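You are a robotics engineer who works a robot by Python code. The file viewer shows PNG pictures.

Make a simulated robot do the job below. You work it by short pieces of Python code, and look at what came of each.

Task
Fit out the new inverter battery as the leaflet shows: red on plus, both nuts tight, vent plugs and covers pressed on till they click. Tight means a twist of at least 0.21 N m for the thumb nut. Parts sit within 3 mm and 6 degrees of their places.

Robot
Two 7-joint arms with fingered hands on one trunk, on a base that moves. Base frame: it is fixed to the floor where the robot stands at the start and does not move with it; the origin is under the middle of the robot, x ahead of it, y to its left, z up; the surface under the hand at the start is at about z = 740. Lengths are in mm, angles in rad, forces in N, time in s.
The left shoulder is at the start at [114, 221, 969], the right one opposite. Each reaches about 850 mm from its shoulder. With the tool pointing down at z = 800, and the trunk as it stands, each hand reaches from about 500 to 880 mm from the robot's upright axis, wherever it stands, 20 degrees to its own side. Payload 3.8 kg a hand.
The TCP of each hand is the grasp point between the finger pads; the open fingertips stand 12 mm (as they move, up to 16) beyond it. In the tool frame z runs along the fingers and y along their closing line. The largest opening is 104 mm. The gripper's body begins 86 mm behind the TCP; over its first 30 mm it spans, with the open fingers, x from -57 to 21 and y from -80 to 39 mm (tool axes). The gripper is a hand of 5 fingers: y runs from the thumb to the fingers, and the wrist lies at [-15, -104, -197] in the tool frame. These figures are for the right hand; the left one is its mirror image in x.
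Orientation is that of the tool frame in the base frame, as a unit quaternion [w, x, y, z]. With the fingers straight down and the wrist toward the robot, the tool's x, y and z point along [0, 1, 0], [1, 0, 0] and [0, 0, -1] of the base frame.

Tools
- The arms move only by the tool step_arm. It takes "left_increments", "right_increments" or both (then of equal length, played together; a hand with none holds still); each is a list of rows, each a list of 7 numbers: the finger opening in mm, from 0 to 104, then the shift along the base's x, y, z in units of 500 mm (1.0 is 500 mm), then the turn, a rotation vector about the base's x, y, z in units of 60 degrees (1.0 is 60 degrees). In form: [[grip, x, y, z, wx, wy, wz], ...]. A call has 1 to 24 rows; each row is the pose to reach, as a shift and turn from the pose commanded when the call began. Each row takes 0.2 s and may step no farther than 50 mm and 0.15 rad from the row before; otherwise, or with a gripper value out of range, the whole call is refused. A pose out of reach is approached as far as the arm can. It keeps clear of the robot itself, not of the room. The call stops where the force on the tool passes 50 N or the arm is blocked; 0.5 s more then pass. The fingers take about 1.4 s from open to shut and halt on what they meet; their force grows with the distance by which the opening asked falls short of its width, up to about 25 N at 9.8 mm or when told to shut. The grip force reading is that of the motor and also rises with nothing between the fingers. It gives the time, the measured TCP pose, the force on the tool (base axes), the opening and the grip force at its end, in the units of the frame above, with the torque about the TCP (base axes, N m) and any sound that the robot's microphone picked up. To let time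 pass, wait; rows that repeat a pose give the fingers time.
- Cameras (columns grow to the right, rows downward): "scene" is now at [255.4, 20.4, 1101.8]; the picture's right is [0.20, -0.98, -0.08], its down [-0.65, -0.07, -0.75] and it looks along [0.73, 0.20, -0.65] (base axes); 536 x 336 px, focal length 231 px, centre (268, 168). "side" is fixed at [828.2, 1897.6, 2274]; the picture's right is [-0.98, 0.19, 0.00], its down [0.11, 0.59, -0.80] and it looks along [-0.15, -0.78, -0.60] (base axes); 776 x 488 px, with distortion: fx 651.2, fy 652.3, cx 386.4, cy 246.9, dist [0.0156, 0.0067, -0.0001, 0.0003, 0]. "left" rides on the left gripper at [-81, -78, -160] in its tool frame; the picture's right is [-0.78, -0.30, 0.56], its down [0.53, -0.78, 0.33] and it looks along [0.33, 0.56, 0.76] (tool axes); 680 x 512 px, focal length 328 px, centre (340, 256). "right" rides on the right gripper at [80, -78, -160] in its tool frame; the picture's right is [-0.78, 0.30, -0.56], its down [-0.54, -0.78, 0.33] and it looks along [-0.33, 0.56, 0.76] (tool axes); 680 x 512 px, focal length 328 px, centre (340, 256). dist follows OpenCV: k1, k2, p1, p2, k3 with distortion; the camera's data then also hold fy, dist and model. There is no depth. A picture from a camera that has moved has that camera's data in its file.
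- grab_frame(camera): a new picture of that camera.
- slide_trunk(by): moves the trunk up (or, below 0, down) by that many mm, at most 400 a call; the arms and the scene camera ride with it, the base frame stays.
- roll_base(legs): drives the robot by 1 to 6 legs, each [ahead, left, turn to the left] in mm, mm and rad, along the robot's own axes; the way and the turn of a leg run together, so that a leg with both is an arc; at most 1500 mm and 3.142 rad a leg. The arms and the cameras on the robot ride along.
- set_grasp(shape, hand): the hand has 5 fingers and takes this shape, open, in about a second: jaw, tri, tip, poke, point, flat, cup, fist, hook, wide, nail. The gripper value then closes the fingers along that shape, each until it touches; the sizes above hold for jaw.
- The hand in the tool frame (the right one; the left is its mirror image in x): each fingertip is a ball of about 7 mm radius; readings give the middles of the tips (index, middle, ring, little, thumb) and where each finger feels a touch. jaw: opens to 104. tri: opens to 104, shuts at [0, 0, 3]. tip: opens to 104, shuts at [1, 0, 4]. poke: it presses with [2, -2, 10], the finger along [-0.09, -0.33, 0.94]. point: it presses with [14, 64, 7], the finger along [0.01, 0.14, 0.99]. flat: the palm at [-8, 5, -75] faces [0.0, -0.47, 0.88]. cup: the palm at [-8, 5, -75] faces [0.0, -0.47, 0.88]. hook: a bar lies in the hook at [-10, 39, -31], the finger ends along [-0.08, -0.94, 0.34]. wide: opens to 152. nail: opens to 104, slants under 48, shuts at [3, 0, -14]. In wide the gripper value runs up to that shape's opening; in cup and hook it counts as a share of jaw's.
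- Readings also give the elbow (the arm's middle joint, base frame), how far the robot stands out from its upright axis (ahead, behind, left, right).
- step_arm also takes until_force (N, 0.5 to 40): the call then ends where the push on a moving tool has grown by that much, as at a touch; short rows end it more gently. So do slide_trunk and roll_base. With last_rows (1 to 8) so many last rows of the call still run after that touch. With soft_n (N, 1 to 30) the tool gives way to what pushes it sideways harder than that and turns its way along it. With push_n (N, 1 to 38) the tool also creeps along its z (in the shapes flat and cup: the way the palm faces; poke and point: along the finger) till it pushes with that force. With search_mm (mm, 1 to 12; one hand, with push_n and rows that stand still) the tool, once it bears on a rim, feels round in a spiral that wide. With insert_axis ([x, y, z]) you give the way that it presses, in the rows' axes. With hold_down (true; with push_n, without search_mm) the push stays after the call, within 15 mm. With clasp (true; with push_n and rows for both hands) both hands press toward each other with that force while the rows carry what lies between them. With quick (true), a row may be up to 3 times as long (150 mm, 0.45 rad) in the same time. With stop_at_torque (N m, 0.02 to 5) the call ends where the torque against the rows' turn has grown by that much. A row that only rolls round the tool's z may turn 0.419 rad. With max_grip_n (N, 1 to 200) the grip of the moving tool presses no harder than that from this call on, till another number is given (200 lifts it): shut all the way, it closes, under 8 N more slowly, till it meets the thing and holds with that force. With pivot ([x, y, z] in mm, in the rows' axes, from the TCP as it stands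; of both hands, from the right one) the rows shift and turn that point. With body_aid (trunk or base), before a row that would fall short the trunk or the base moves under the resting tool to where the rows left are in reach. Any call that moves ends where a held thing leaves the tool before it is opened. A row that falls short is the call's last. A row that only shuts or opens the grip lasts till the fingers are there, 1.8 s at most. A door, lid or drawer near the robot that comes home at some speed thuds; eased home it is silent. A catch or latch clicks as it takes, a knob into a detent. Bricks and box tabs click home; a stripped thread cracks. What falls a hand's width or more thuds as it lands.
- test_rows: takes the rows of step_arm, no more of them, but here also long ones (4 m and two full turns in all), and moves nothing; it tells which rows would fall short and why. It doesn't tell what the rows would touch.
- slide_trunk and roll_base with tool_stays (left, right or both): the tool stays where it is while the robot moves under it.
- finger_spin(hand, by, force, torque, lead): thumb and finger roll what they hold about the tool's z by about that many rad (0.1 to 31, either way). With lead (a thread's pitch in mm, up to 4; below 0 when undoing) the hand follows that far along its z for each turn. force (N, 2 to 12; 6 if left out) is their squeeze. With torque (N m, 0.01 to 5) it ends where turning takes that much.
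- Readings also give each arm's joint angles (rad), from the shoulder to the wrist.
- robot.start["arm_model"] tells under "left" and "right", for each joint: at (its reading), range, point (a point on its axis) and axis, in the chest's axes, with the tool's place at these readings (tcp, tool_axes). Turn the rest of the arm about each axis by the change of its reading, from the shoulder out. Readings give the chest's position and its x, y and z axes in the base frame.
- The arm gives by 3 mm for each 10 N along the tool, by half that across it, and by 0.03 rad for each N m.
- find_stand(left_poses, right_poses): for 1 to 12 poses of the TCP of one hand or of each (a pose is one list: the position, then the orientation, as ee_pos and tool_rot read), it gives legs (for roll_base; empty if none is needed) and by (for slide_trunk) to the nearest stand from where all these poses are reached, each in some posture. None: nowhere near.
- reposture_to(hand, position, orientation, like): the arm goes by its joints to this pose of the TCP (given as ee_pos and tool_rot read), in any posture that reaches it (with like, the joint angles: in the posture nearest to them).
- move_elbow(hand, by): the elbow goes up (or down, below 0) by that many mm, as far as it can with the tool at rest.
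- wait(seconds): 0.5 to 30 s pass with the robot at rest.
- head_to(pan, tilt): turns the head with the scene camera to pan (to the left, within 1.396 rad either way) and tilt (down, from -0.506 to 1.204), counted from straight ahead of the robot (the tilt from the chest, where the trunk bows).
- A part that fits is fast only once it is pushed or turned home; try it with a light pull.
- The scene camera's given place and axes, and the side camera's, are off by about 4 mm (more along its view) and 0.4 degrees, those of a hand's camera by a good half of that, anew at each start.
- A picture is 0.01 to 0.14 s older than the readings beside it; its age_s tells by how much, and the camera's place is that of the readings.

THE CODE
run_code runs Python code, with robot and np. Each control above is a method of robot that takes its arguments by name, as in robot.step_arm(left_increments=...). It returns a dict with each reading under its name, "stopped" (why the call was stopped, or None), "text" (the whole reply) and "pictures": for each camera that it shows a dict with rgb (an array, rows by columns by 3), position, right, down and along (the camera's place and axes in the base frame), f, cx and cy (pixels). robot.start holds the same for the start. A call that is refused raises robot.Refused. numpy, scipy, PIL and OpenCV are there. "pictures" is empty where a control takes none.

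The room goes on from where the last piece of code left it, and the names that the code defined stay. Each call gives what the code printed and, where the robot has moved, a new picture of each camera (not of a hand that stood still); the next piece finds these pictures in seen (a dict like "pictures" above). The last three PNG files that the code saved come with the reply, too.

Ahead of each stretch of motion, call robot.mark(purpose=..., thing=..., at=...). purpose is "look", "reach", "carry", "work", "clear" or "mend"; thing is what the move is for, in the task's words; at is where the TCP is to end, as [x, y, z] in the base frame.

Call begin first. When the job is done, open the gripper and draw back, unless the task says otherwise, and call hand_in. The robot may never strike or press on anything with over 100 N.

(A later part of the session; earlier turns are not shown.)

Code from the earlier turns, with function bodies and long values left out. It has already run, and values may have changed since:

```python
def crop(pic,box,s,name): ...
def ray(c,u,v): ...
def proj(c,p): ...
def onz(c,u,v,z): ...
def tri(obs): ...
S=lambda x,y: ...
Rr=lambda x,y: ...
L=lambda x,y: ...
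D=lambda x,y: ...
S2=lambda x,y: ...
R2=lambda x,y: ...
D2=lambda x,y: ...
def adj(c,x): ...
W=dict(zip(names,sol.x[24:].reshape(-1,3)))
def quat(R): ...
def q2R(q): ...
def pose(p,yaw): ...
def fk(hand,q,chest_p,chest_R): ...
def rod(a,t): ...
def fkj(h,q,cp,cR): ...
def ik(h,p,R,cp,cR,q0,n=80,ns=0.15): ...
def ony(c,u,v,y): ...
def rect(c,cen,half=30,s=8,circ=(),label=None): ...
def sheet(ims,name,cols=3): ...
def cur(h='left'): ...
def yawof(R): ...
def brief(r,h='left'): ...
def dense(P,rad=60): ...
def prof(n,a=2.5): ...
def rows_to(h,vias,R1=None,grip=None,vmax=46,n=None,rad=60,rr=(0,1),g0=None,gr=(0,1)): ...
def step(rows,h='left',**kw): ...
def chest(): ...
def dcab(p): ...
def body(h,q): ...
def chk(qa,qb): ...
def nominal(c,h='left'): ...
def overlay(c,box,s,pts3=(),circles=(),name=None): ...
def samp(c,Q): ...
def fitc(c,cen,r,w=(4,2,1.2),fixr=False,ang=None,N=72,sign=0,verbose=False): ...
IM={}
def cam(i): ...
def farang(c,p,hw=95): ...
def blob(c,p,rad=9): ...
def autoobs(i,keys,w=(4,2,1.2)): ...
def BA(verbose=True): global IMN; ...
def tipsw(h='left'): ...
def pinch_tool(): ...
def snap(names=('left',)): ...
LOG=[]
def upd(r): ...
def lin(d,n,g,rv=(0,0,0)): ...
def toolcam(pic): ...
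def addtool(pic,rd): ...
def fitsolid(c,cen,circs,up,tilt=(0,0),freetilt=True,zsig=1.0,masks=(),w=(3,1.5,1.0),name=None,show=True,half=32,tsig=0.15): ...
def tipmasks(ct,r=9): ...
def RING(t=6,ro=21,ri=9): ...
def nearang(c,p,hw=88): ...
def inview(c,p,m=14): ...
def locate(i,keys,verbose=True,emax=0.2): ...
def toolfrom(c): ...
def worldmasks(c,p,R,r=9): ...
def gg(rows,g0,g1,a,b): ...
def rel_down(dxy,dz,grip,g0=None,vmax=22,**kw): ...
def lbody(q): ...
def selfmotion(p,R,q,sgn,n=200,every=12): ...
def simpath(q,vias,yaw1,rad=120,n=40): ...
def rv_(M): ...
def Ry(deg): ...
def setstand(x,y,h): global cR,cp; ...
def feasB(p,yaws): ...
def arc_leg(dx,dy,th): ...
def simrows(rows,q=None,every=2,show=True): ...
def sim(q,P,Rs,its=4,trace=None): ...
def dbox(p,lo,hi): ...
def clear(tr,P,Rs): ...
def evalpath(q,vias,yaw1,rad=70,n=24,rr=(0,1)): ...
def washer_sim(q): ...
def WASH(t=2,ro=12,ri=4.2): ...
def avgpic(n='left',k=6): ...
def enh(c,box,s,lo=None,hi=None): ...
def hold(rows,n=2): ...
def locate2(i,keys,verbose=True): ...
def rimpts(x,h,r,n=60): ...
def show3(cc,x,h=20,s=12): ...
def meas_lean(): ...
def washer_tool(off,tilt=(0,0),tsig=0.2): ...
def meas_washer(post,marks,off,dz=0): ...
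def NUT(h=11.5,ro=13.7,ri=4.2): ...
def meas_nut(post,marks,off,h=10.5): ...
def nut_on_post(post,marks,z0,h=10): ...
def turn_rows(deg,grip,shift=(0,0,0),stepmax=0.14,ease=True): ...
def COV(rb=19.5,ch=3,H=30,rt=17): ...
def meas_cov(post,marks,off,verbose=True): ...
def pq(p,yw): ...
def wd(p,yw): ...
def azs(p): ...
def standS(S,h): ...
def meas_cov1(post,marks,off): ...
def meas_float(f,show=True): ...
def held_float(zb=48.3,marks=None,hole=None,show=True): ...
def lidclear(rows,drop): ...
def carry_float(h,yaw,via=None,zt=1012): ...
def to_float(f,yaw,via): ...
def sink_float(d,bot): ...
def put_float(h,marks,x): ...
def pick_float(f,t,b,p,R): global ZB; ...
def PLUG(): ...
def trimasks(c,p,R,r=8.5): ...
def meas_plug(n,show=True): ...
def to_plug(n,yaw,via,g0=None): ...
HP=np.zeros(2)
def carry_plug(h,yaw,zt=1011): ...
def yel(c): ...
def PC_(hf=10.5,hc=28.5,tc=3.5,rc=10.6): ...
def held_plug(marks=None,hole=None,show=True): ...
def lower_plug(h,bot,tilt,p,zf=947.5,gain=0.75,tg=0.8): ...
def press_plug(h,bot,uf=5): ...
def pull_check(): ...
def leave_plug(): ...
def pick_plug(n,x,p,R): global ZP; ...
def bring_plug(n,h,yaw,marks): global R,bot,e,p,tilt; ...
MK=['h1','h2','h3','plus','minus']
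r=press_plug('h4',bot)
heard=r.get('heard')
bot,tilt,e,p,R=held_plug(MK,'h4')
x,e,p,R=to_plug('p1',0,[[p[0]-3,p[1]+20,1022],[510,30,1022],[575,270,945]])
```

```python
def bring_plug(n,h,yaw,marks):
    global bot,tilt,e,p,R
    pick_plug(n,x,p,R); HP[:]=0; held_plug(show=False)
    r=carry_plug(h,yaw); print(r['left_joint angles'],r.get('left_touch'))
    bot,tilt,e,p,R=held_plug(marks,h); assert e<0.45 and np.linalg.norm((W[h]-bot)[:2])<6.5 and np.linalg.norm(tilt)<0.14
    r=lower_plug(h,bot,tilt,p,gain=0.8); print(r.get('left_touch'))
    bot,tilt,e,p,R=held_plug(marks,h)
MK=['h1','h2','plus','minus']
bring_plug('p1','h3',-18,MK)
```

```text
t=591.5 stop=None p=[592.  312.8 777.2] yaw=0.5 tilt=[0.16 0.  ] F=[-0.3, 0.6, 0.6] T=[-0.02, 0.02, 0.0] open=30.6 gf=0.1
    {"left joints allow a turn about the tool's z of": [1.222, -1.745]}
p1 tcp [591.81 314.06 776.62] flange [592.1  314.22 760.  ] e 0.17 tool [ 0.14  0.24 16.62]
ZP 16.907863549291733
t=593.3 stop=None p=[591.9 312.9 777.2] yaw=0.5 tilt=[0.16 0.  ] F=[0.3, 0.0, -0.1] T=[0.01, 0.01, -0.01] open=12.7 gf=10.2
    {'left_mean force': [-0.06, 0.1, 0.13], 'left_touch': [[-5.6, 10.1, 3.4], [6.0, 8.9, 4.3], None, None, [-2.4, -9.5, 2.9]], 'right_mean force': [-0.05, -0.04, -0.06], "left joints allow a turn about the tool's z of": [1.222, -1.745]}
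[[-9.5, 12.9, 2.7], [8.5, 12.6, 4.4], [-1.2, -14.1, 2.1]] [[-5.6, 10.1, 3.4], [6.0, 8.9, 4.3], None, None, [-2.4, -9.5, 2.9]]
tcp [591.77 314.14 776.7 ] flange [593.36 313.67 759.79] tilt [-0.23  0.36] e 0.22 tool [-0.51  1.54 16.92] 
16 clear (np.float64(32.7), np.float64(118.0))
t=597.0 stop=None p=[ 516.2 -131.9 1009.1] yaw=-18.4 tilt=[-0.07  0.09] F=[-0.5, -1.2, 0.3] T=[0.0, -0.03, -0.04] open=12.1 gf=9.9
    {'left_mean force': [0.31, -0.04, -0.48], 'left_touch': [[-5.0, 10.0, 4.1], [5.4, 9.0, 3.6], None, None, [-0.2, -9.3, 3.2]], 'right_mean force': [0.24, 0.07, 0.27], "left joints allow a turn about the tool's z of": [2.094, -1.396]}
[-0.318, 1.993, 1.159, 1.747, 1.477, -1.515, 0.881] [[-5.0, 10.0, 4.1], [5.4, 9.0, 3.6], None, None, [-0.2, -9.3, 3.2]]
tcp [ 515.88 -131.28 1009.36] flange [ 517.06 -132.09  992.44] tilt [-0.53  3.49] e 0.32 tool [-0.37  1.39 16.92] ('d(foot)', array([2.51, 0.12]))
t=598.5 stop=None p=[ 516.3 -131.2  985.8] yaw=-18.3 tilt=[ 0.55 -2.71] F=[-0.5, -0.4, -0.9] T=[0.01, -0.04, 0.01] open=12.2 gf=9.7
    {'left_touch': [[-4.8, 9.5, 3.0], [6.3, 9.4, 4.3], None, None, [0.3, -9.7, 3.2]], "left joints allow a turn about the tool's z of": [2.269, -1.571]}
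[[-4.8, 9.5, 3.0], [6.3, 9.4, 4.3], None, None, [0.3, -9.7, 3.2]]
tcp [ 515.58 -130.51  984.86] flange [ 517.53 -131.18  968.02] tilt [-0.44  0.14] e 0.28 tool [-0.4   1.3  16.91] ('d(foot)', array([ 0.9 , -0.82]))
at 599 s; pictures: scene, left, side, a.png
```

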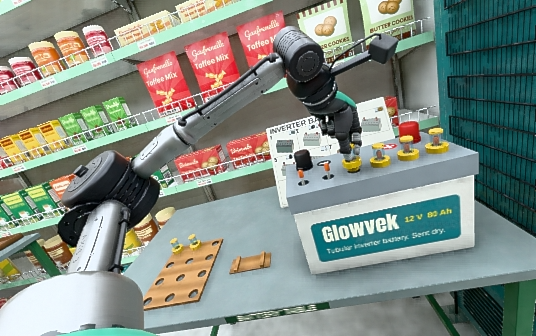

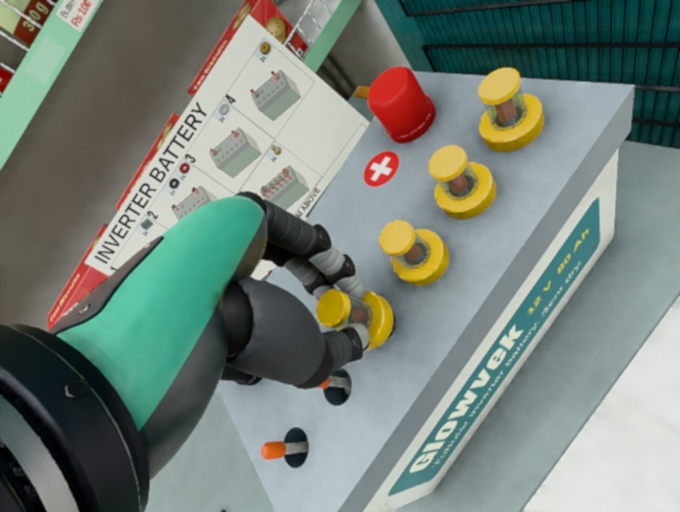

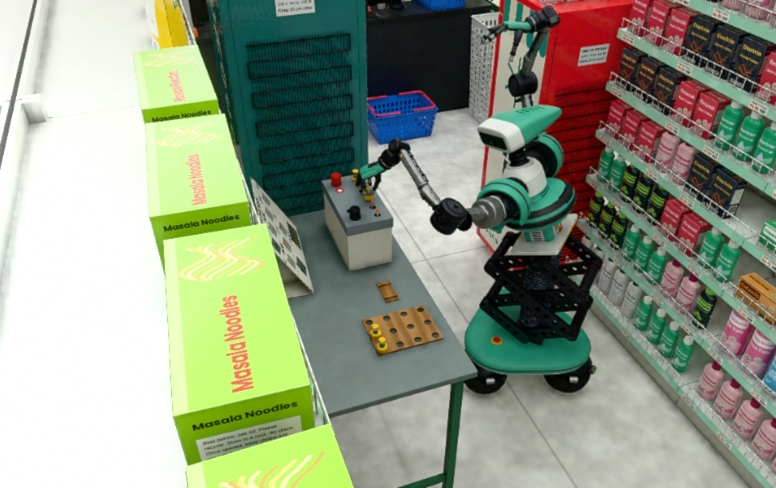

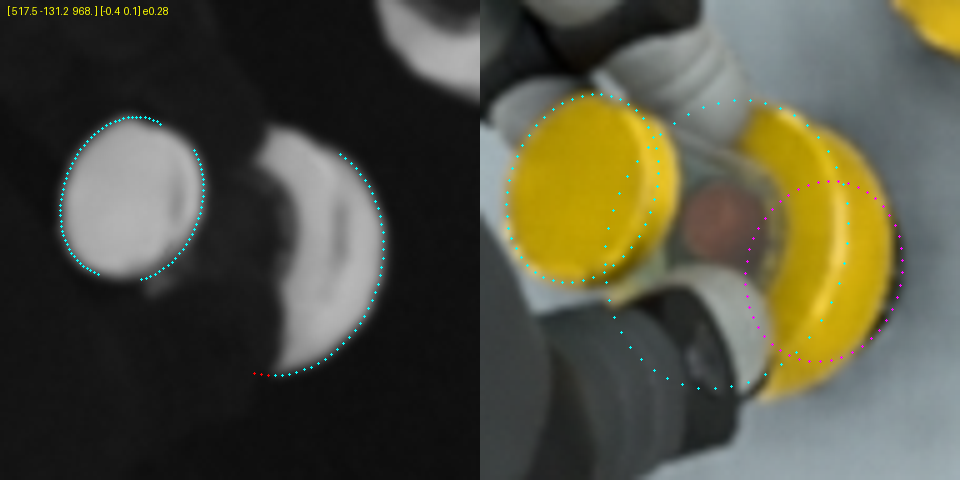

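```python
r=press_plug('h3',bot); heard=r.get('heard')
bot,tilt,e,p,R=held_plug(MK,'h3')
assert heard and abs(bot[2]-934.3)<2
assert pull_check()
leave_plug(); p=cur()[0]
x,e,p,R=to_plug('p3',3,[[p[0]-3,p[1]+20,1022],[510,50,1022],[568,325,945]])
```

```text
t=600.8 stop=stopped in row 8 (left hand): the force on the tool changed by as much as was asked; the commanded pose now lies on the row's line, as far along as the tool got p=[ 517.1 -131.9  971.8] yaw=-18.3 tilt=[ 0.39 -2.69] F=[-0.3, -0.8, 0.4] T=[0.02, 0.03, -0.01] open=12.6 gf=14.3
    {'left_touch': [[-5.1, 9.9, 3.2], [7.3, 8.8, 4.4], None, None, [0.4, -8.5, 3.0]], "left joints allow a turn about the tool's z of": [2.443, -1.571], 'heard': 'snap', 'stopped in row 8 (left hand)': "the force on the tool changed by as much as was asked; the commanded pose now lies on the row's line, as far along as the tool got"}
[[-5.1, 9.9, 3.2], [7.3, 8.8, 4.4], None, None, [0.4, -8.5, 3.0]]
tcp [ 515.89 -132.12  971.02] flange [ 518.78 -132.09  954.17] tilt [0.38 0.4 ] e 0.25 tool [ 0.6   2.01 16.97] ('d(foot)', array([-0.26, -0.19]))
t=602.3 stop=stopped in row 4 (left hand): the force on the tool changed by as much as was asked; the commanded pose now lies on the row's line, as far along as the tool got p=[ 517.9 -132.7  972.1] yaw=-18.3 tilt=[ 0.39 -2.69] F=[-1.5, 1.1, -2.5] T=[0.02, 0.02, 0.0] open=12.7 gf=13.2
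    {'left_touch': [[-5.2, 8.8, 3.4], [6.3, 9.0, 4.7], None, None, [-0.1, -8.3, 2.6]], "left joints allow a turn about the tool's z of": [2.443, -1.571], 'stopped in row 4 (left hand)': "the force on the tool changed by as much as was asked; the commanded pose now lies on the row's line, as far along as the tool got"}
holds True
t=604.6 stop=None p=[ 516.7 -134.8 1004.2] yaw=-18.3 tilt=[ 0.39 -2.69] F=[-1.2, -0.2, 0.9] T=[0.01, 0.03, 0.0] open=37.7 gf=0.1
    {"left joints allow a turn about the tool's z of": [2.269, -1.396]}
16
t=608.3 stop=None p=[581.6 380.4 802.3] yaw=2.8 tilt=[ 0.   -0.16] F=[0.0, -0.2, -0.2] T=[-0.01, 0.02, -0.01] open=37.7 gf=0.1
    {'left_mean force': [-0.12, 0.17, -0.09], 'right_mean force': [0.01, 0.11, -0.03], "left joints allow a turn about the tool's z of": [0.873, -1.745]}
p3 tcp [582.35 379.56 801.2 ] flange [582.39 377.74 760.  ] e 0.18 tool [-1.9  -0.27 41.19]
at 608 s; pictures: scene, left, side, a.png
```

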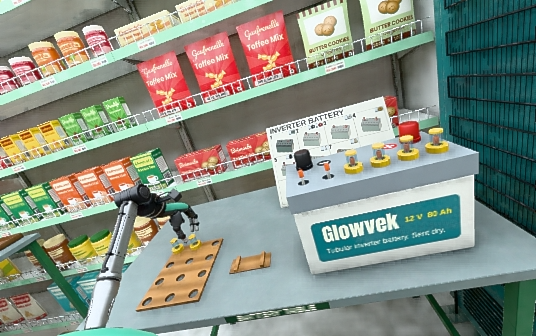

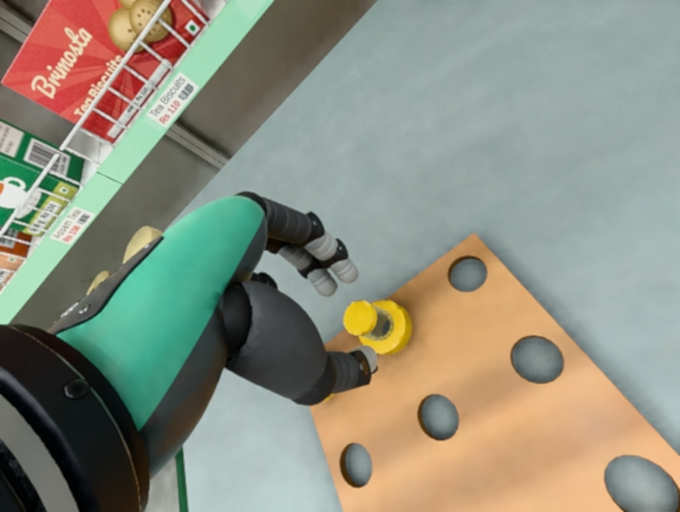

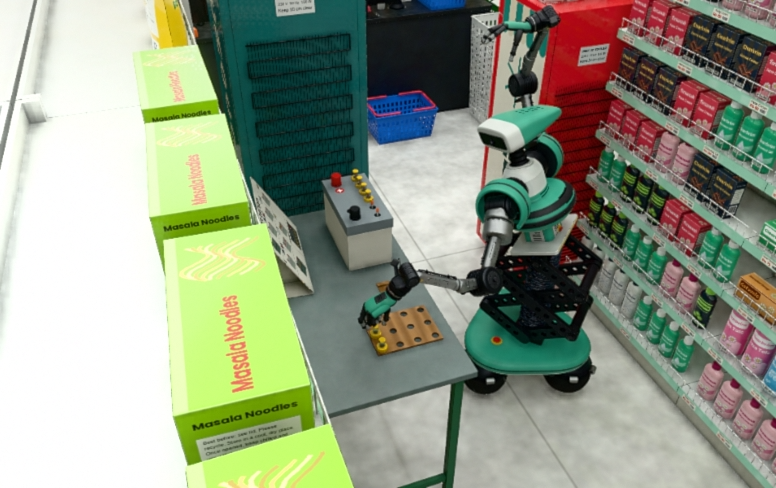

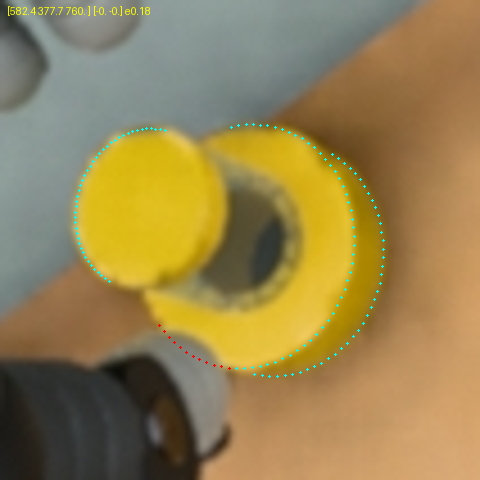

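```python
def bring_plug(n,h,yaw,marks,off=(0,0)):
    global bot,tilt,e,p,R
    pick_plug(n,x,p,R); HP[:]=0; held_plug(show=False)
    W['aim']=W[h]+[off[0],off[1],0]
    r=carry_plug('aim',yaw,zt=1013); print(r['left_joint angles'],r.get('left_touch'))
    bot,tilt,e,p,R=held_plug(marks,'aim'); assert e<0.45 and np.linalg.norm((W['aim']-bot)[:2])<6.5 and np.linalg.norm(tilt)<0.14
    r=lower_plug('aim',bot,tilt,p,gain=0.85); print(r.get('left_touch'))
    bot,tilt,e,p,R=held_plug(marks,h)
MK=['h1','plus','minus']
bring_plug('p3','h2',-14,MK,off=(1.0,-0.9))
```

```text
t=609.5 stop=None p=[580.1 378.  776.8] yaw=2.8 tilt=[ 0.01 -0.32] F=[0.3, -0.9, 0.2] T=[-0.02, 0.0, 0.01] open=30.8 gf=0.1
    {"left joints allow a turn about the tool's z of": [0.873, -1.92]}
p3 tcp [579.55 378.04 776.08] flange [580.74 376.24 760.  ] e 0.15 tool [-1.87  1.03 16.09]
ZP 16.44224949220302
t=611.4 stop=None p=[582.6 378.  778.6] yaw=2.8 tilt=[ 0.01 -0.32] F=[-0.2, 0.5, 0.6] T=[-0.01, -0.03, -0.02] open=12.7 gf=10.0
    {'left_mean force': [0.18, -0.04, 0.51], 'left_touch': [[-6.7, 9.9, 3.8], [5.3, 8.1, 3.3], None, None, [-2.7, -9.2, 3.3]], 'right_mean force': [-0.21, 0.03, -0.12], "left joints allow a turn about the tool's z of": [0.873, -1.92]}
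[[-8.7, 14.2, 3.8], [7.8, 12.1, 4.1], [-1.2, -14.2, 3.0]] [[-6.7, 9.9, 3.8], [5.3, 8.1, 3.3], None, None, [-2.7, -9.2, 3.3]]
tcp [581.11 377.94 776.89] flange [582.19 376.95 760.44] tilt [0.21 1.48] e 0.27 tool [-1.06  0.92 16.46] 
16 clear (np.float64(34.7), np.float64(89.0))
t=615.3 stop=None p=[ 508.6  -80.4 1011.3] yaw=-13.7 tilt=[0.13 0.39] F=[-0.2, -0.1, -0.2] T=[0.0, 0.0, 0.02] open=10.9 gf=9.8
    {'left_mean force': [-0.37, -0.01, -0.09], 'left_touch': [[-6.6, 10.6, 3.9], [7.0, 7.9, 3.8], None, None, [-1.2, -9.6, 2.8]], 'right_mean force': [-0.16, 0.52, -0.58], "left joints allow a turn about the tool's z of": [2.269, -1.571]}
[-0.213, 1.868, 1.124, 1.829, 1.443, -1.616, 0.894] [[-6.6, 10.6, 3.9], [7.0, 7.9, 3.8], None, None, [-1.2, -9.6, 2.8]]
tcp [ 508.4   -80.72 1011.38] flange [508.93 -81.77 994.93] tilt [-1.09  2.21] e 0.29 tool [-0.86  0.86 16.44] ('d(foot)', array([3.01, 0.39]))
t=616.8 stop=None p=[511.  -81.4 984.1] yaw=-13.9 tilt=[ 1.17 -1.12] F=[1.0, -0.1, 0.2] T=[0.04, 0.02, 0.01] open=11.0 gf=10.2
    {'left_touch': [[-6.4, 9.5, 4.2], [7.0, 8.2, 3.8], None, None, [-0.8, -8.7, 3.3]], "left joints allow a turn about the tool's z of": [2.443, -1.745]}
[[-6.4, 9.5, 4.2], [7.0, 8.2, 3.8], None, None, [-0.8, -8.7, 3.3]]
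tcp [509.98 -80.29 983.4 ] flange [510.93 -81.23 966.95] tilt [-0.54  0.89] e 0.29 tool [-1.05  0.85 16.45] ('d(foot)', array([-0.44,  0.56]))
at 617 s; pictures: scene, left, side, a.png
```

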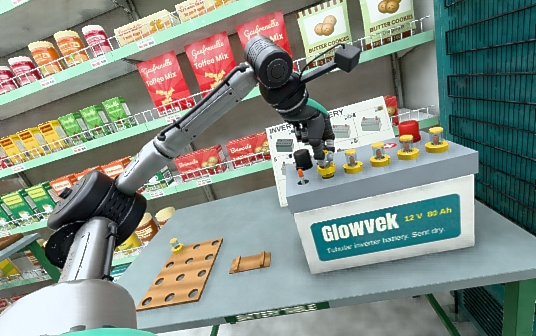

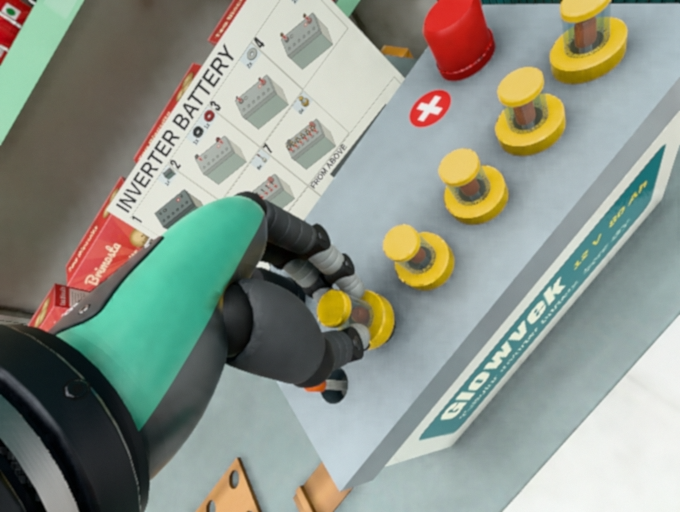

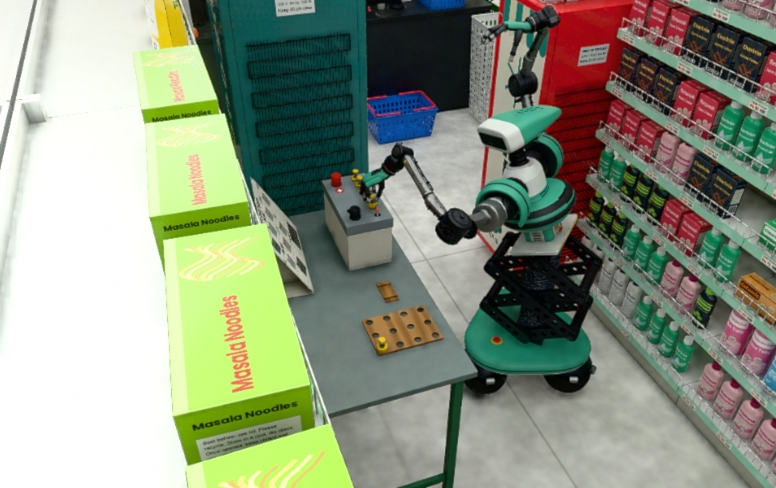

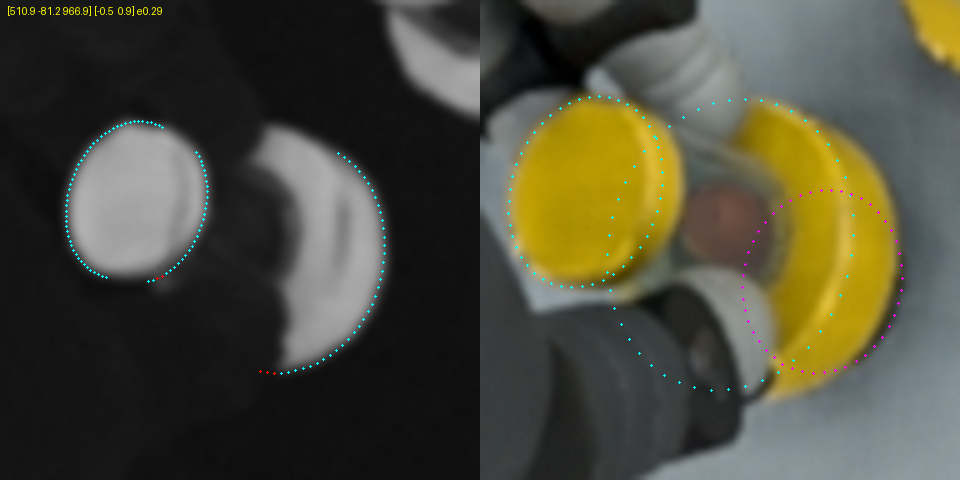

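```python
T=W['h1']+[0,0,20.3]
for k in [k for k in IM if k.startswith('left')][-16:]:
    c=cam(k); p_=toolfrom(c)[0]
    if p_[2]>950 and -140<p_[1]<-120 and inview(c,T,12): u=blob(c,T,rad=9); print(k,(onz(c,*u,T[2])-T)[:2].round(1))
r=press_plug('h2',bot); heard=r.get('heard')
bot,tilt,e,p,R=held_plug(MK,'h2')
assert heard and abs(bot[2]-934.3)<2
assert pull_check()
leave_plug(); p=cur()[0]
x,e,p,R=to_plug('p5',8,[[p[0]-2,p[1]+20,1022],[510,90,1022],[560,385,945]])
```

```text
left147 [-0.4  0.3]
left148 [-0.2  0.6]
left149 [-0.   0.8]
t=619.0 stop=stopped in row 8 (left hand): the force on the tool changed by as much as was asked; the commanded pose now lies on the row's line, as far along as the tool got p=[508.6 -81.  971.5] yaw=-13.9 tilt=[ 0.97 -1.43] F=[-1.6, 0.5, 0.9] T=[-0.04, 0.0, -0.02] open=12.8 gf=13.9
    {'left_touch': [[-6.0, 9.6, 2.9], [6.4, 7.9, 3.9], None, None, [-1.1, -10.1, 3.3]], "left joints allow a turn about the tool's z of": [2.443, -1.745], 'heard': 'snap', 'stopped in row 8 (left hand)': "the force on the tool changed by as much as was asked; the commanded pose now lies on the row's line, as far along as the tool got"}
[[-6.0, 9.6, 2.9], [6.4, 7.9, 3.9], None, None, [-1.1, -10.1, 3.3]]
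tcp [509.09 -80.   970.82] flange [510.36 -80.68 954.37] tilt [0.42 0.26] e 0.25 tool [-0.68  1.06 16.47] ('d(foot)', array([-0.09, -0.31]))
t=620.2 stop=stopped in row 3 (left hand): the force on the tool changed by as much as was asked; the commanded pose now lies on the row's line, as far along as the tool got p=[508.5 -81.1 971.9] yaw=-13.8 tilt=[ 0.97 -1.42] F=[-2.1, 0.2, 0.3] T=[0.01, 0.01, -0.01] open=12.2 gf=12.0
    {'left_touch': [[-6.4, 8.8, 3.8], [7.0, 6.8, 4.1], None, None, [-0.7, -9.4, 3.2]], "left joints allow a turn about the tool's z of": [2.443, -1.745], 'stopped in row 3 (left hand)': "the force on the tool changed by as much as was asked; the commanded pose now lies on the row's line, as far along as the tool got"}
holds True
t=622.6 stop=None p=[ 510.5  -79.6 1003.7] yaw=-13.8 tilt=[ 0.97 -1.42] F=[0.8, 0.3, 0.6] T=[-0.01, 0.0, -0.01] open=37.4 gf=0.1
    {"left joints allow a turn about the tool's z of": [2.269, -1.571]}
16
t=626.3 stop=None p=[570.4 441.6 803.8] yaw=8.2 tilt=[-0.06 -0.25] F=[0.6, 0.0, 0.0] T=[-0.01, -0.01, 0.02] open=37.3 gf=0.1
    {'left_mean force': [0.28, -0.21, -0.01], 'right_mean force': [0.07, -0.14, 0.14], "left joints allow a turn about the tool's z of": [0.698, -1.745]}
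p5 tcp [570.29 440.58 803.2 ] flange [571.41 440.87 759.99] e 0.17 tool [ 0.28  0.88 43.21]
at 626 s; pictures: scene, left, side, a.png
```

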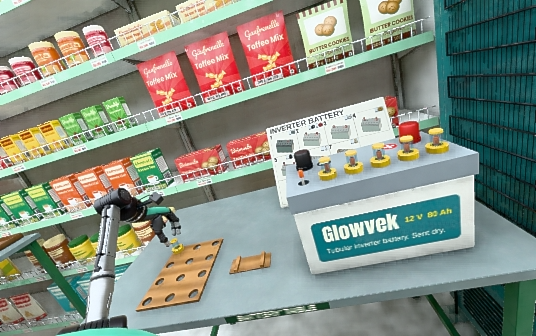

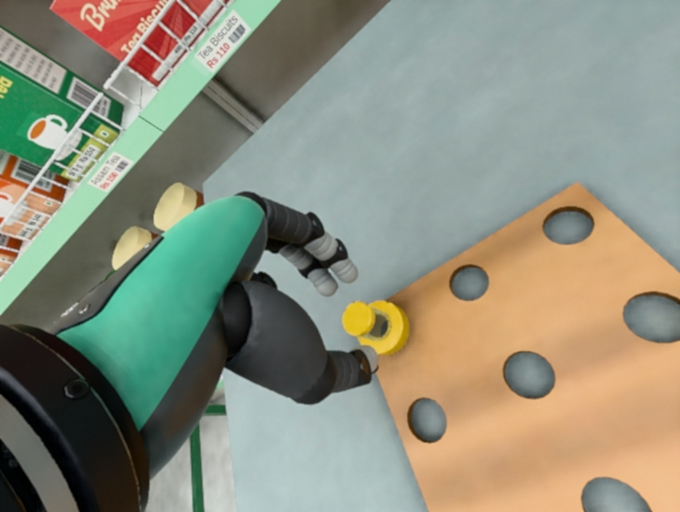

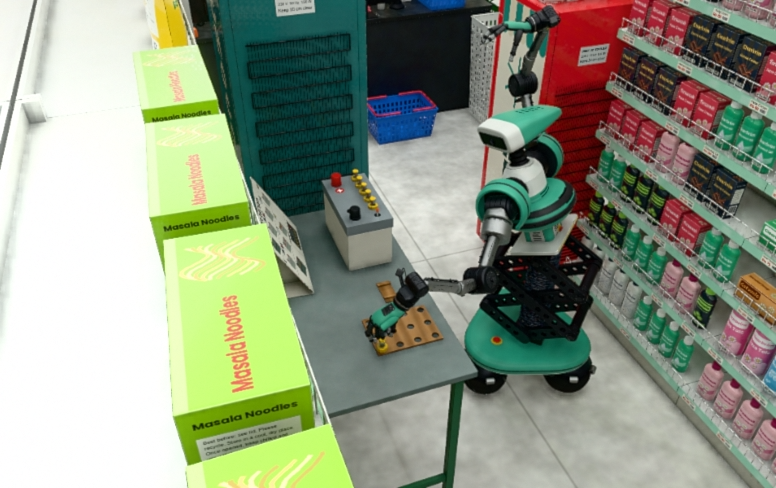

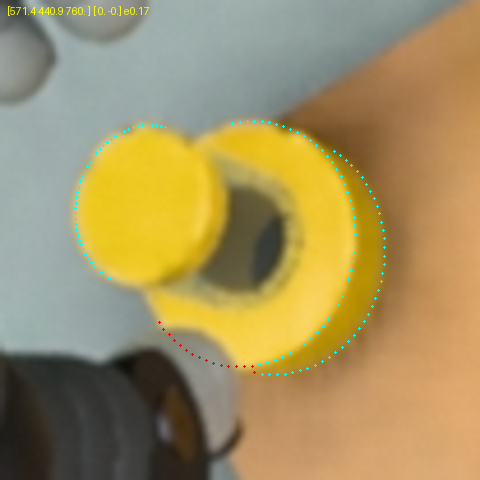

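```python
MK=['plus','minus']
bring_plug('p5','h1',-10,MK)
```

```text
t=627.5 stop=None p=[571.6 440.6 775.4] yaw=8.2 tilt=[ 0.02 -0.32] F=[-1.0, 0.5, 0.1] T=[-0.03, 0.01, -0.05] open=33.2 gf=0.0
    {"left joints allow a turn about the tool's z of": [0.698, -1.745]}
p5 tcp [571.87 440.48 774.66] flange [571.78 441.02 760.  ] e 0.15 tool [ 0.58 -0.1  14.66]
ZP 15.028663714235336
t=629.3 stop=None p=[571.5 440.6 775.6] yaw=8.2 tilt=[-0.06 -0.25] F=[0.6, 0.1, -0.1] T=[0.01, -0.01, 0.0] open=13.8 gf=9.8
    {'left_mean force': [-0.08, -0.07, 0.1], 'left_touch': [[-5.5, 7.0, 4.3], [7.0, 7.7, 3.1], None, None, [2.0, -10.8, 2.6]], 'right_mean force': [0.0, -0.04, -0.09], "left joints allow a turn about the tool's z of": [0.698, -1.745]}
[[-9.5, 10.9, 3.3], [8.8, 12.6, 3.4], [-0.2, -15.7, 2.8]] [[-5.5, 7.0, 4.3], [7.0, 7.7, 3.1], None, None, [2.0, -10.8, 2.6]]
tcp [571.84 440.48 774.77] flange [571.33 442.1  759.73] tilt [0.38 1.25] e 0.21 tool [ 1.72 -0.37 15.03] 
16 clear (np.float64(34.7), np.float64(82.6))
t=633.2 stop=None p=[ 501.7  -31.4 1011.2] yaw=-9.8 tilt=[0.1  0.24] F=[0.1, 0.3, -0.5] T=[-0.01, 0.0, 0.01] open=12.7 gf=9.7
    {'left_mean force': [-0.04, 0.19, -0.36], 'left_touch': [[-4.3, 6.1, 4.3], [7.0, 7.6, 4.4], None, None, [1.6, -11.7, 3.0]], 'right_mean force': [-0.06, -0.09, 0.08], "left joints allow a turn about the tool's z of": [2.269, -1.745]}
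[-0.044, 1.737, 1.025, 1.908, 1.401, -1.705, 0.88] [[-4.3, 6.1, 4.3], [7.0, 7.6, 4.4], None, None, [1.6, -11.7, 3.0]]
tcp [ 500.75  -31.42 1012.25] flange [500.02 -29.45 997.21] tilt [-0.13  1.93] e 0.39 tool [ 1.85 -1.02 15.04] ('d(foot)', array([ 2.64, -0.08]))
t=634.9 stop=None p=[500.8 -30.9 982.2] yaw=-10.0 tilt=[ 0.31 -1.08] F=[-0.1, 0.0, 0.8] T=[0.01, 0.01, 0.01] open=12.8 gf=9.7
    {'left_touch': [[-5.7, 5.6, 3.8], [8.2, 8.1, 3.5], None, None, [2.0, -11.3, 4.1]], "left joints allow a turn about the tool's z of": [2.443, -1.92]}
[[-5.7, 5.6, 3.8], [8.2, 8.1, 3.5], None, None, [2.0, -11.3, 4.1]]
tcp [501.63 -30.11 982.77] flange [501.53 -27.76 967.72] tilt [-0.11  1.16] e 0.38 tool [ 2.2  -0.79 15.05] ('d(foot)', array([ 0.87, -1.77]))
at 635 s; pictures: scene, left, side, a.png
```

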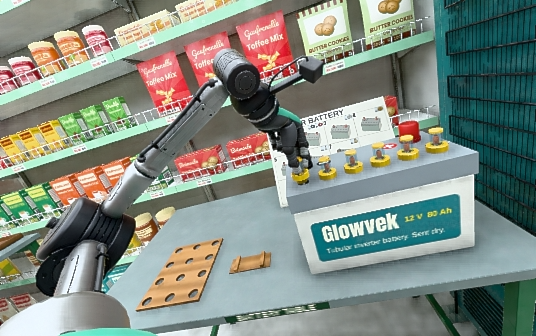

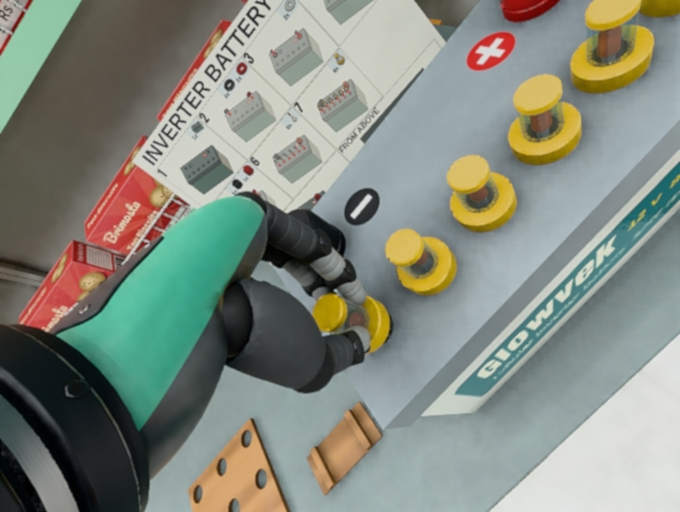

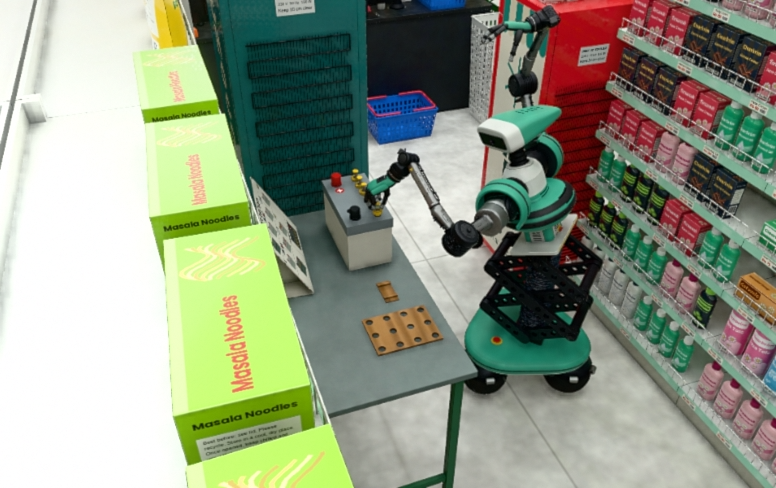

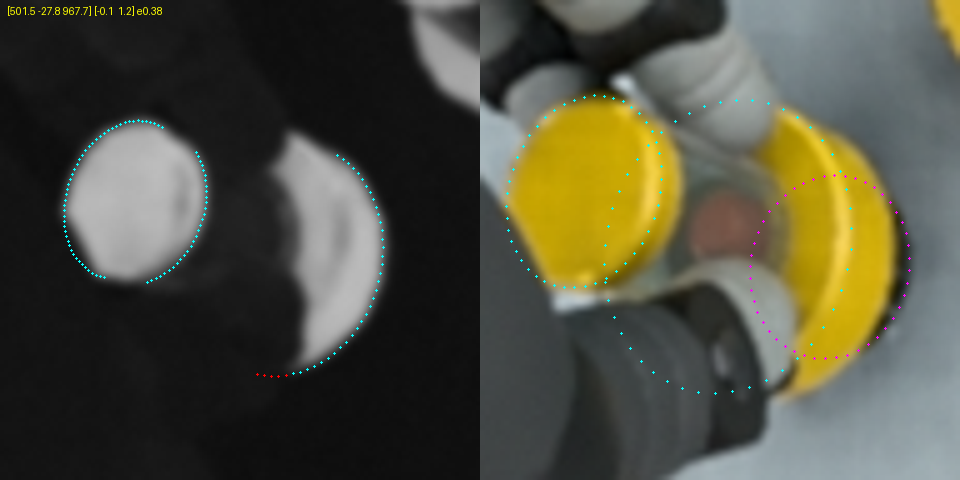

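```python
k=[k for k in IM if k.startswith('left')][-1]; c=cam(k)
x2,e2,a=fitsolid(c,W['h2']+[0,0,10.5],PLUG(),[0,0,1],zsig=0.05,half=36,w=(2,1,0.8),freetilt=False); er=(x2[:3]-W['h2'])[:2]; print('neighbour',er,e2)
b2=bot.copy(); b2[:2]-=np.clip(er,-1,1)*0.7
r=press_plug('h1',b2); heard=r.get('heard')
bot,tilt,e,p,R=held_plug(MK,'h1')
```

```text
neighbour [ 0.51 -0.25] 0.353402390728825
t=637.2 stop=stopped in row 8 (left hand): the force on the tool changed by as much as was asked; the commanded pose now lies on the row's line, as far along as the tool got p=[502.5 -33.4 969.5] yaw=-10.0 tilt=[ 0.24 -1.  ] F=[-2.7, -0.4, 1.3] T=[-0.03, 0.01, 0.01] open=11.9 gf=14.5
    {'left_touch': [[-4.6, 5.9, 3.8], [7.4, 7.2, 3.7], None, None, [2.0, -11.1, 2.9]], "left joints allow a turn about the tool's z of": [2.618, -1.92], 'heard': 'snap', 'stopped in row 8 (left hand)': "the force on the tool changed by as much as was asked; the commanded pose now lies on the row's line, as far along as the tool got"}
[[-4.6, 5.9, 3.8], [7.4, 7.2, 3.7], None, None, [2.0, -11.1, 2.9]]
tcp [502.35 -32.3  969.34] flange [502.47 -29.2  954.3 ] tilt [0.34 0.62] e 0.37 tool [ 3.03 -0.66 15.04] ('d(foot)', array([-0.25, -0.48]))
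at 637 s; pictures: scene, left, side, a.png
```

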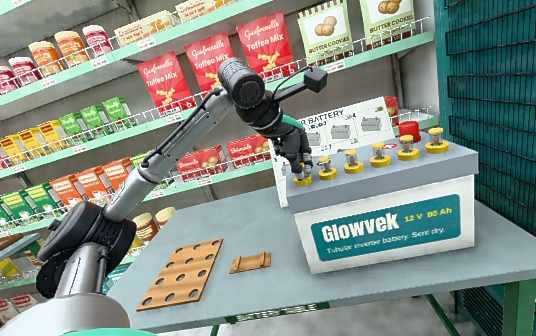

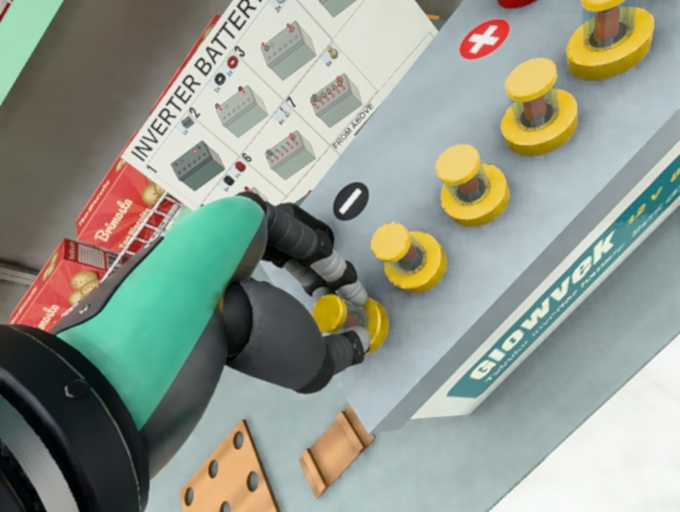

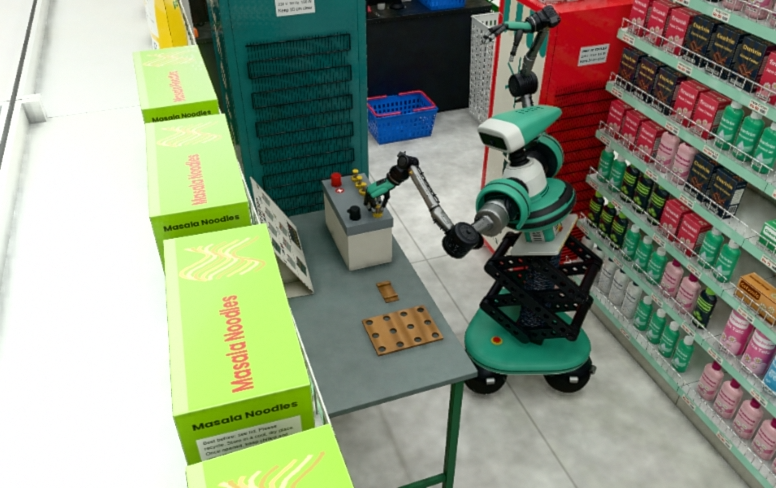

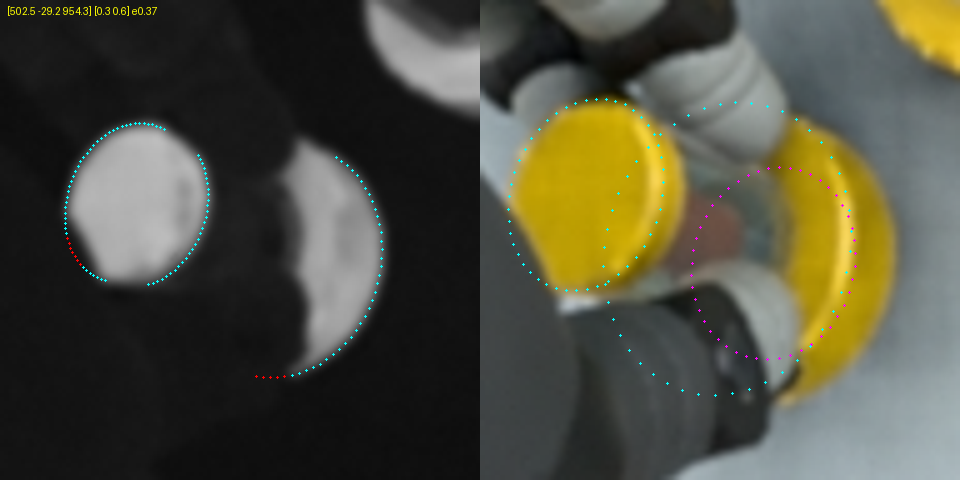

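```python
assert pull_check()
p=cur()[0]; robot.mark(purpose='clear',thing='vent plug',at=[430,0,1085])
rows=[[40,0,0,0,0,0,0]]*2+rows_to('left',[p+[0,0,75],[430,0,1085]],Ry(-15),grip=90,g0=40,gr=(0.35,1),vmax=30,rad=35)
print(robot.test_rows(left_increments=rows)['text'][:200]); simrows(rows,every=2)
r=step(hold(rows,1))
```

```text
t=638.5 stop=stopped in row 4 (left hand): the force on the tool changed by as much as was asked; the commanded pose now lies on the row's line, as far along as the tool got p=[502.5 -33.6 969.7] yaw=-10.0 tilt=[ 0.24 -1.  ] F=[-2.1, 0.0, 0.1] T=[0.01, -0.01, 0.0] open=11.8 gf=13.2
    {'left_touch': [[-4.9, 6.6, 3.8], [7.3, 7.7, 3.1], None, None, [2.8, -11.3, 2.9]], "left joints allow a turn about the tool's z of": [2.443, -1.92], 'stopped in row 4 (left hand)': "the force on the tool changed by as much as was asked; the commanded pose now lies on the row's line, as far along as the tool got"}
holds True
every row is in reach
left fingertips at the last pose, as now bent (base frame): [[438.0, -9.0, 1081.0], [446.0, 7.0, 1081.0], [434.0, 26.0, 1149.0], [435.0, 38.0, 1155.0], [416.0, 5.0, 1081.0]]
0 [504. -35. 966.] cam [ 410. -102. 1124.] [-0.07  1.65  0.96  2.01  1.31 -1.65  0.92] elb [ 281.  265. 1013.] wr [ 400.   -3. 1162.]
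2 [504. -35. 973.] cam [ 410. -102. 1132.] [-0.06  1.66  0.97  2.    1.33 -1.66  0.91] elb [ 281.  264. 1017.] wr [ 400.   -3. 1169.]
4 [ 503.  -34. 1018.] cam [ 408.  -99. 1177.] [-0.02  1.75  1.02  1.89  1.41 -1.7   0.85] elb [ 283.  255. 1042.] wr [ 401.    1. 1214.]
6 [ 473.  -21. 1058.] cam [ 378.  -82. 1217.] [ 0.05  1.76  1.08  1.88  1.49 -1.8   0.81] elb [ 279.  257. 1050.] wr [ 374.   17. 1255.]
8 [ 437.   -4. 1078.] cam [ 341.  -63. 1238.] [ 0.13  1.74  1.13  1.93  1.55 -1.91  0.81] elb [ 273.  264. 1047.] wr [ 340.   37. 1275.]
9 [ 431.   -1. 1081.] cam [ 335.  -60. 1241.] [ 0.14  1.73  1.14  1.94  1.56 -1.93  0.81] elb [ 273.  265. 1046.] wr [ 334.   40. 1279.]
t=642.1 stop=None p=[ 431.3    1.  1085.4] yaw=-14.9 tilt=[-0.15 -0.55] F=[0.4, -0.3, 0.2] T=[-0.01, -0.02, 0.0] open=88.9 gf=0.0
    {"left joints allow a turn about the tool's z of": [1.92, -1.396]}
at 642 s; pictures: scene, left, side
```

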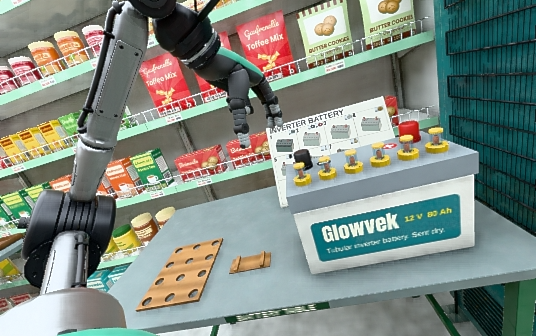

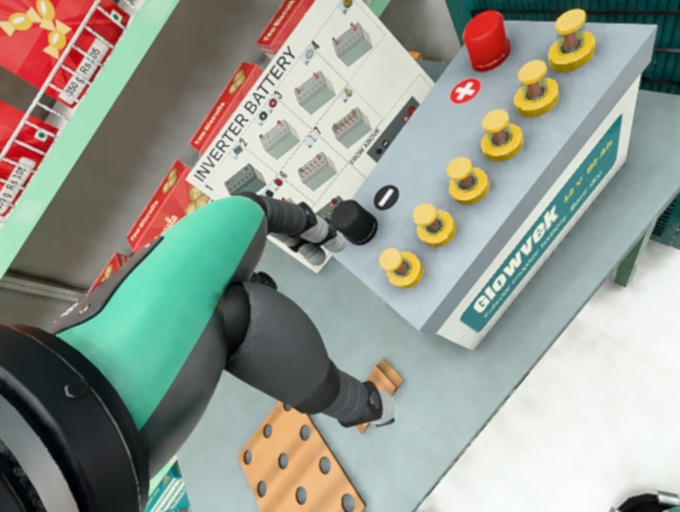

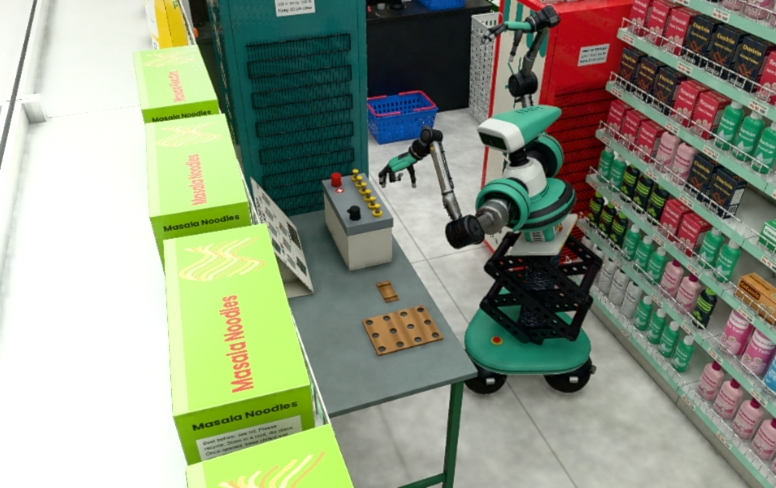

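```python
i=snap(('left',)); IM[i]=('left',avgpic('left',5)); cl=locate(i,['plus','minus'])
cc=[]
for h in ('h1','h2','h3','h4','h5','h6'):
    x2,e2,a=fitsolid(yel(cl),W[h]+[0,0,10.5],[(-10.5,18,'near',80,-1),(28.5,10.7,'far',80,-1)],[0,0,1],zsig=0.05,half=36,w=(1.5,1,0.8),tsig=0.2)
    print(h,(x2[:2]-W[h][:2]).round(1),'tilt',np.degrees(x2[3:]).round(1),round(e2,2))
    cc+=[(W[h]+[0,0,10.5],18),(W[h]+[0,0,39],10.7,(255,0,255))]
for k in ('nbase','pbase'): cc+=[(W[k]+[0,0,42],16.7),(W[k],21,(255,255,0))]
overlay(cl,(310,0,660,310),4,[],cc,name='a.png')
crop(avgpic('scene',5),(280,105,480,205),7,'b.png')
print([(r_['time_s'],r_['heard']) for r_ in LOG if r_.get('heard')])
print(max(np.linalg.norm(r_['left_contact_force']) for r_ in LOG if 'left_contact_force' in r_))
```

```text
left162 ['plus', 'minus'] rms px 0.09 corr [-0.24  0.53 -0.27] [-0.01 -0.   -0.05]
h1 [ 1.2 -0.1] tilt [ 0.1 -0.4] 0.06
h2 [ 1.3 -0.7] tilt [-0.6 -1.1] 0.07
h3 [ 1.2 -0.9] tilt [-0.9 -0.9] 0.06
h4 [ 1.1 -1.1] tilt [-0.8 -0.9] 0.08
h5 [ 1.  -1.1] tilt [-0.  -0.3] 0.06
h6 [ 0.9 -0.8] tilt [3.2 2.7] 0.23
[(88.8, 'thud'), (403.0, 'snap'), (424.2, 'snap'), (543.4, 'snap'), (562.9, 'snap'), (582.8, 'snap'), (600.8, 'snap'), (619.0, 'snap'), (637.2, 'snap')]
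18.030252355416437
at 642 s; pictures: a.png, b.png
```

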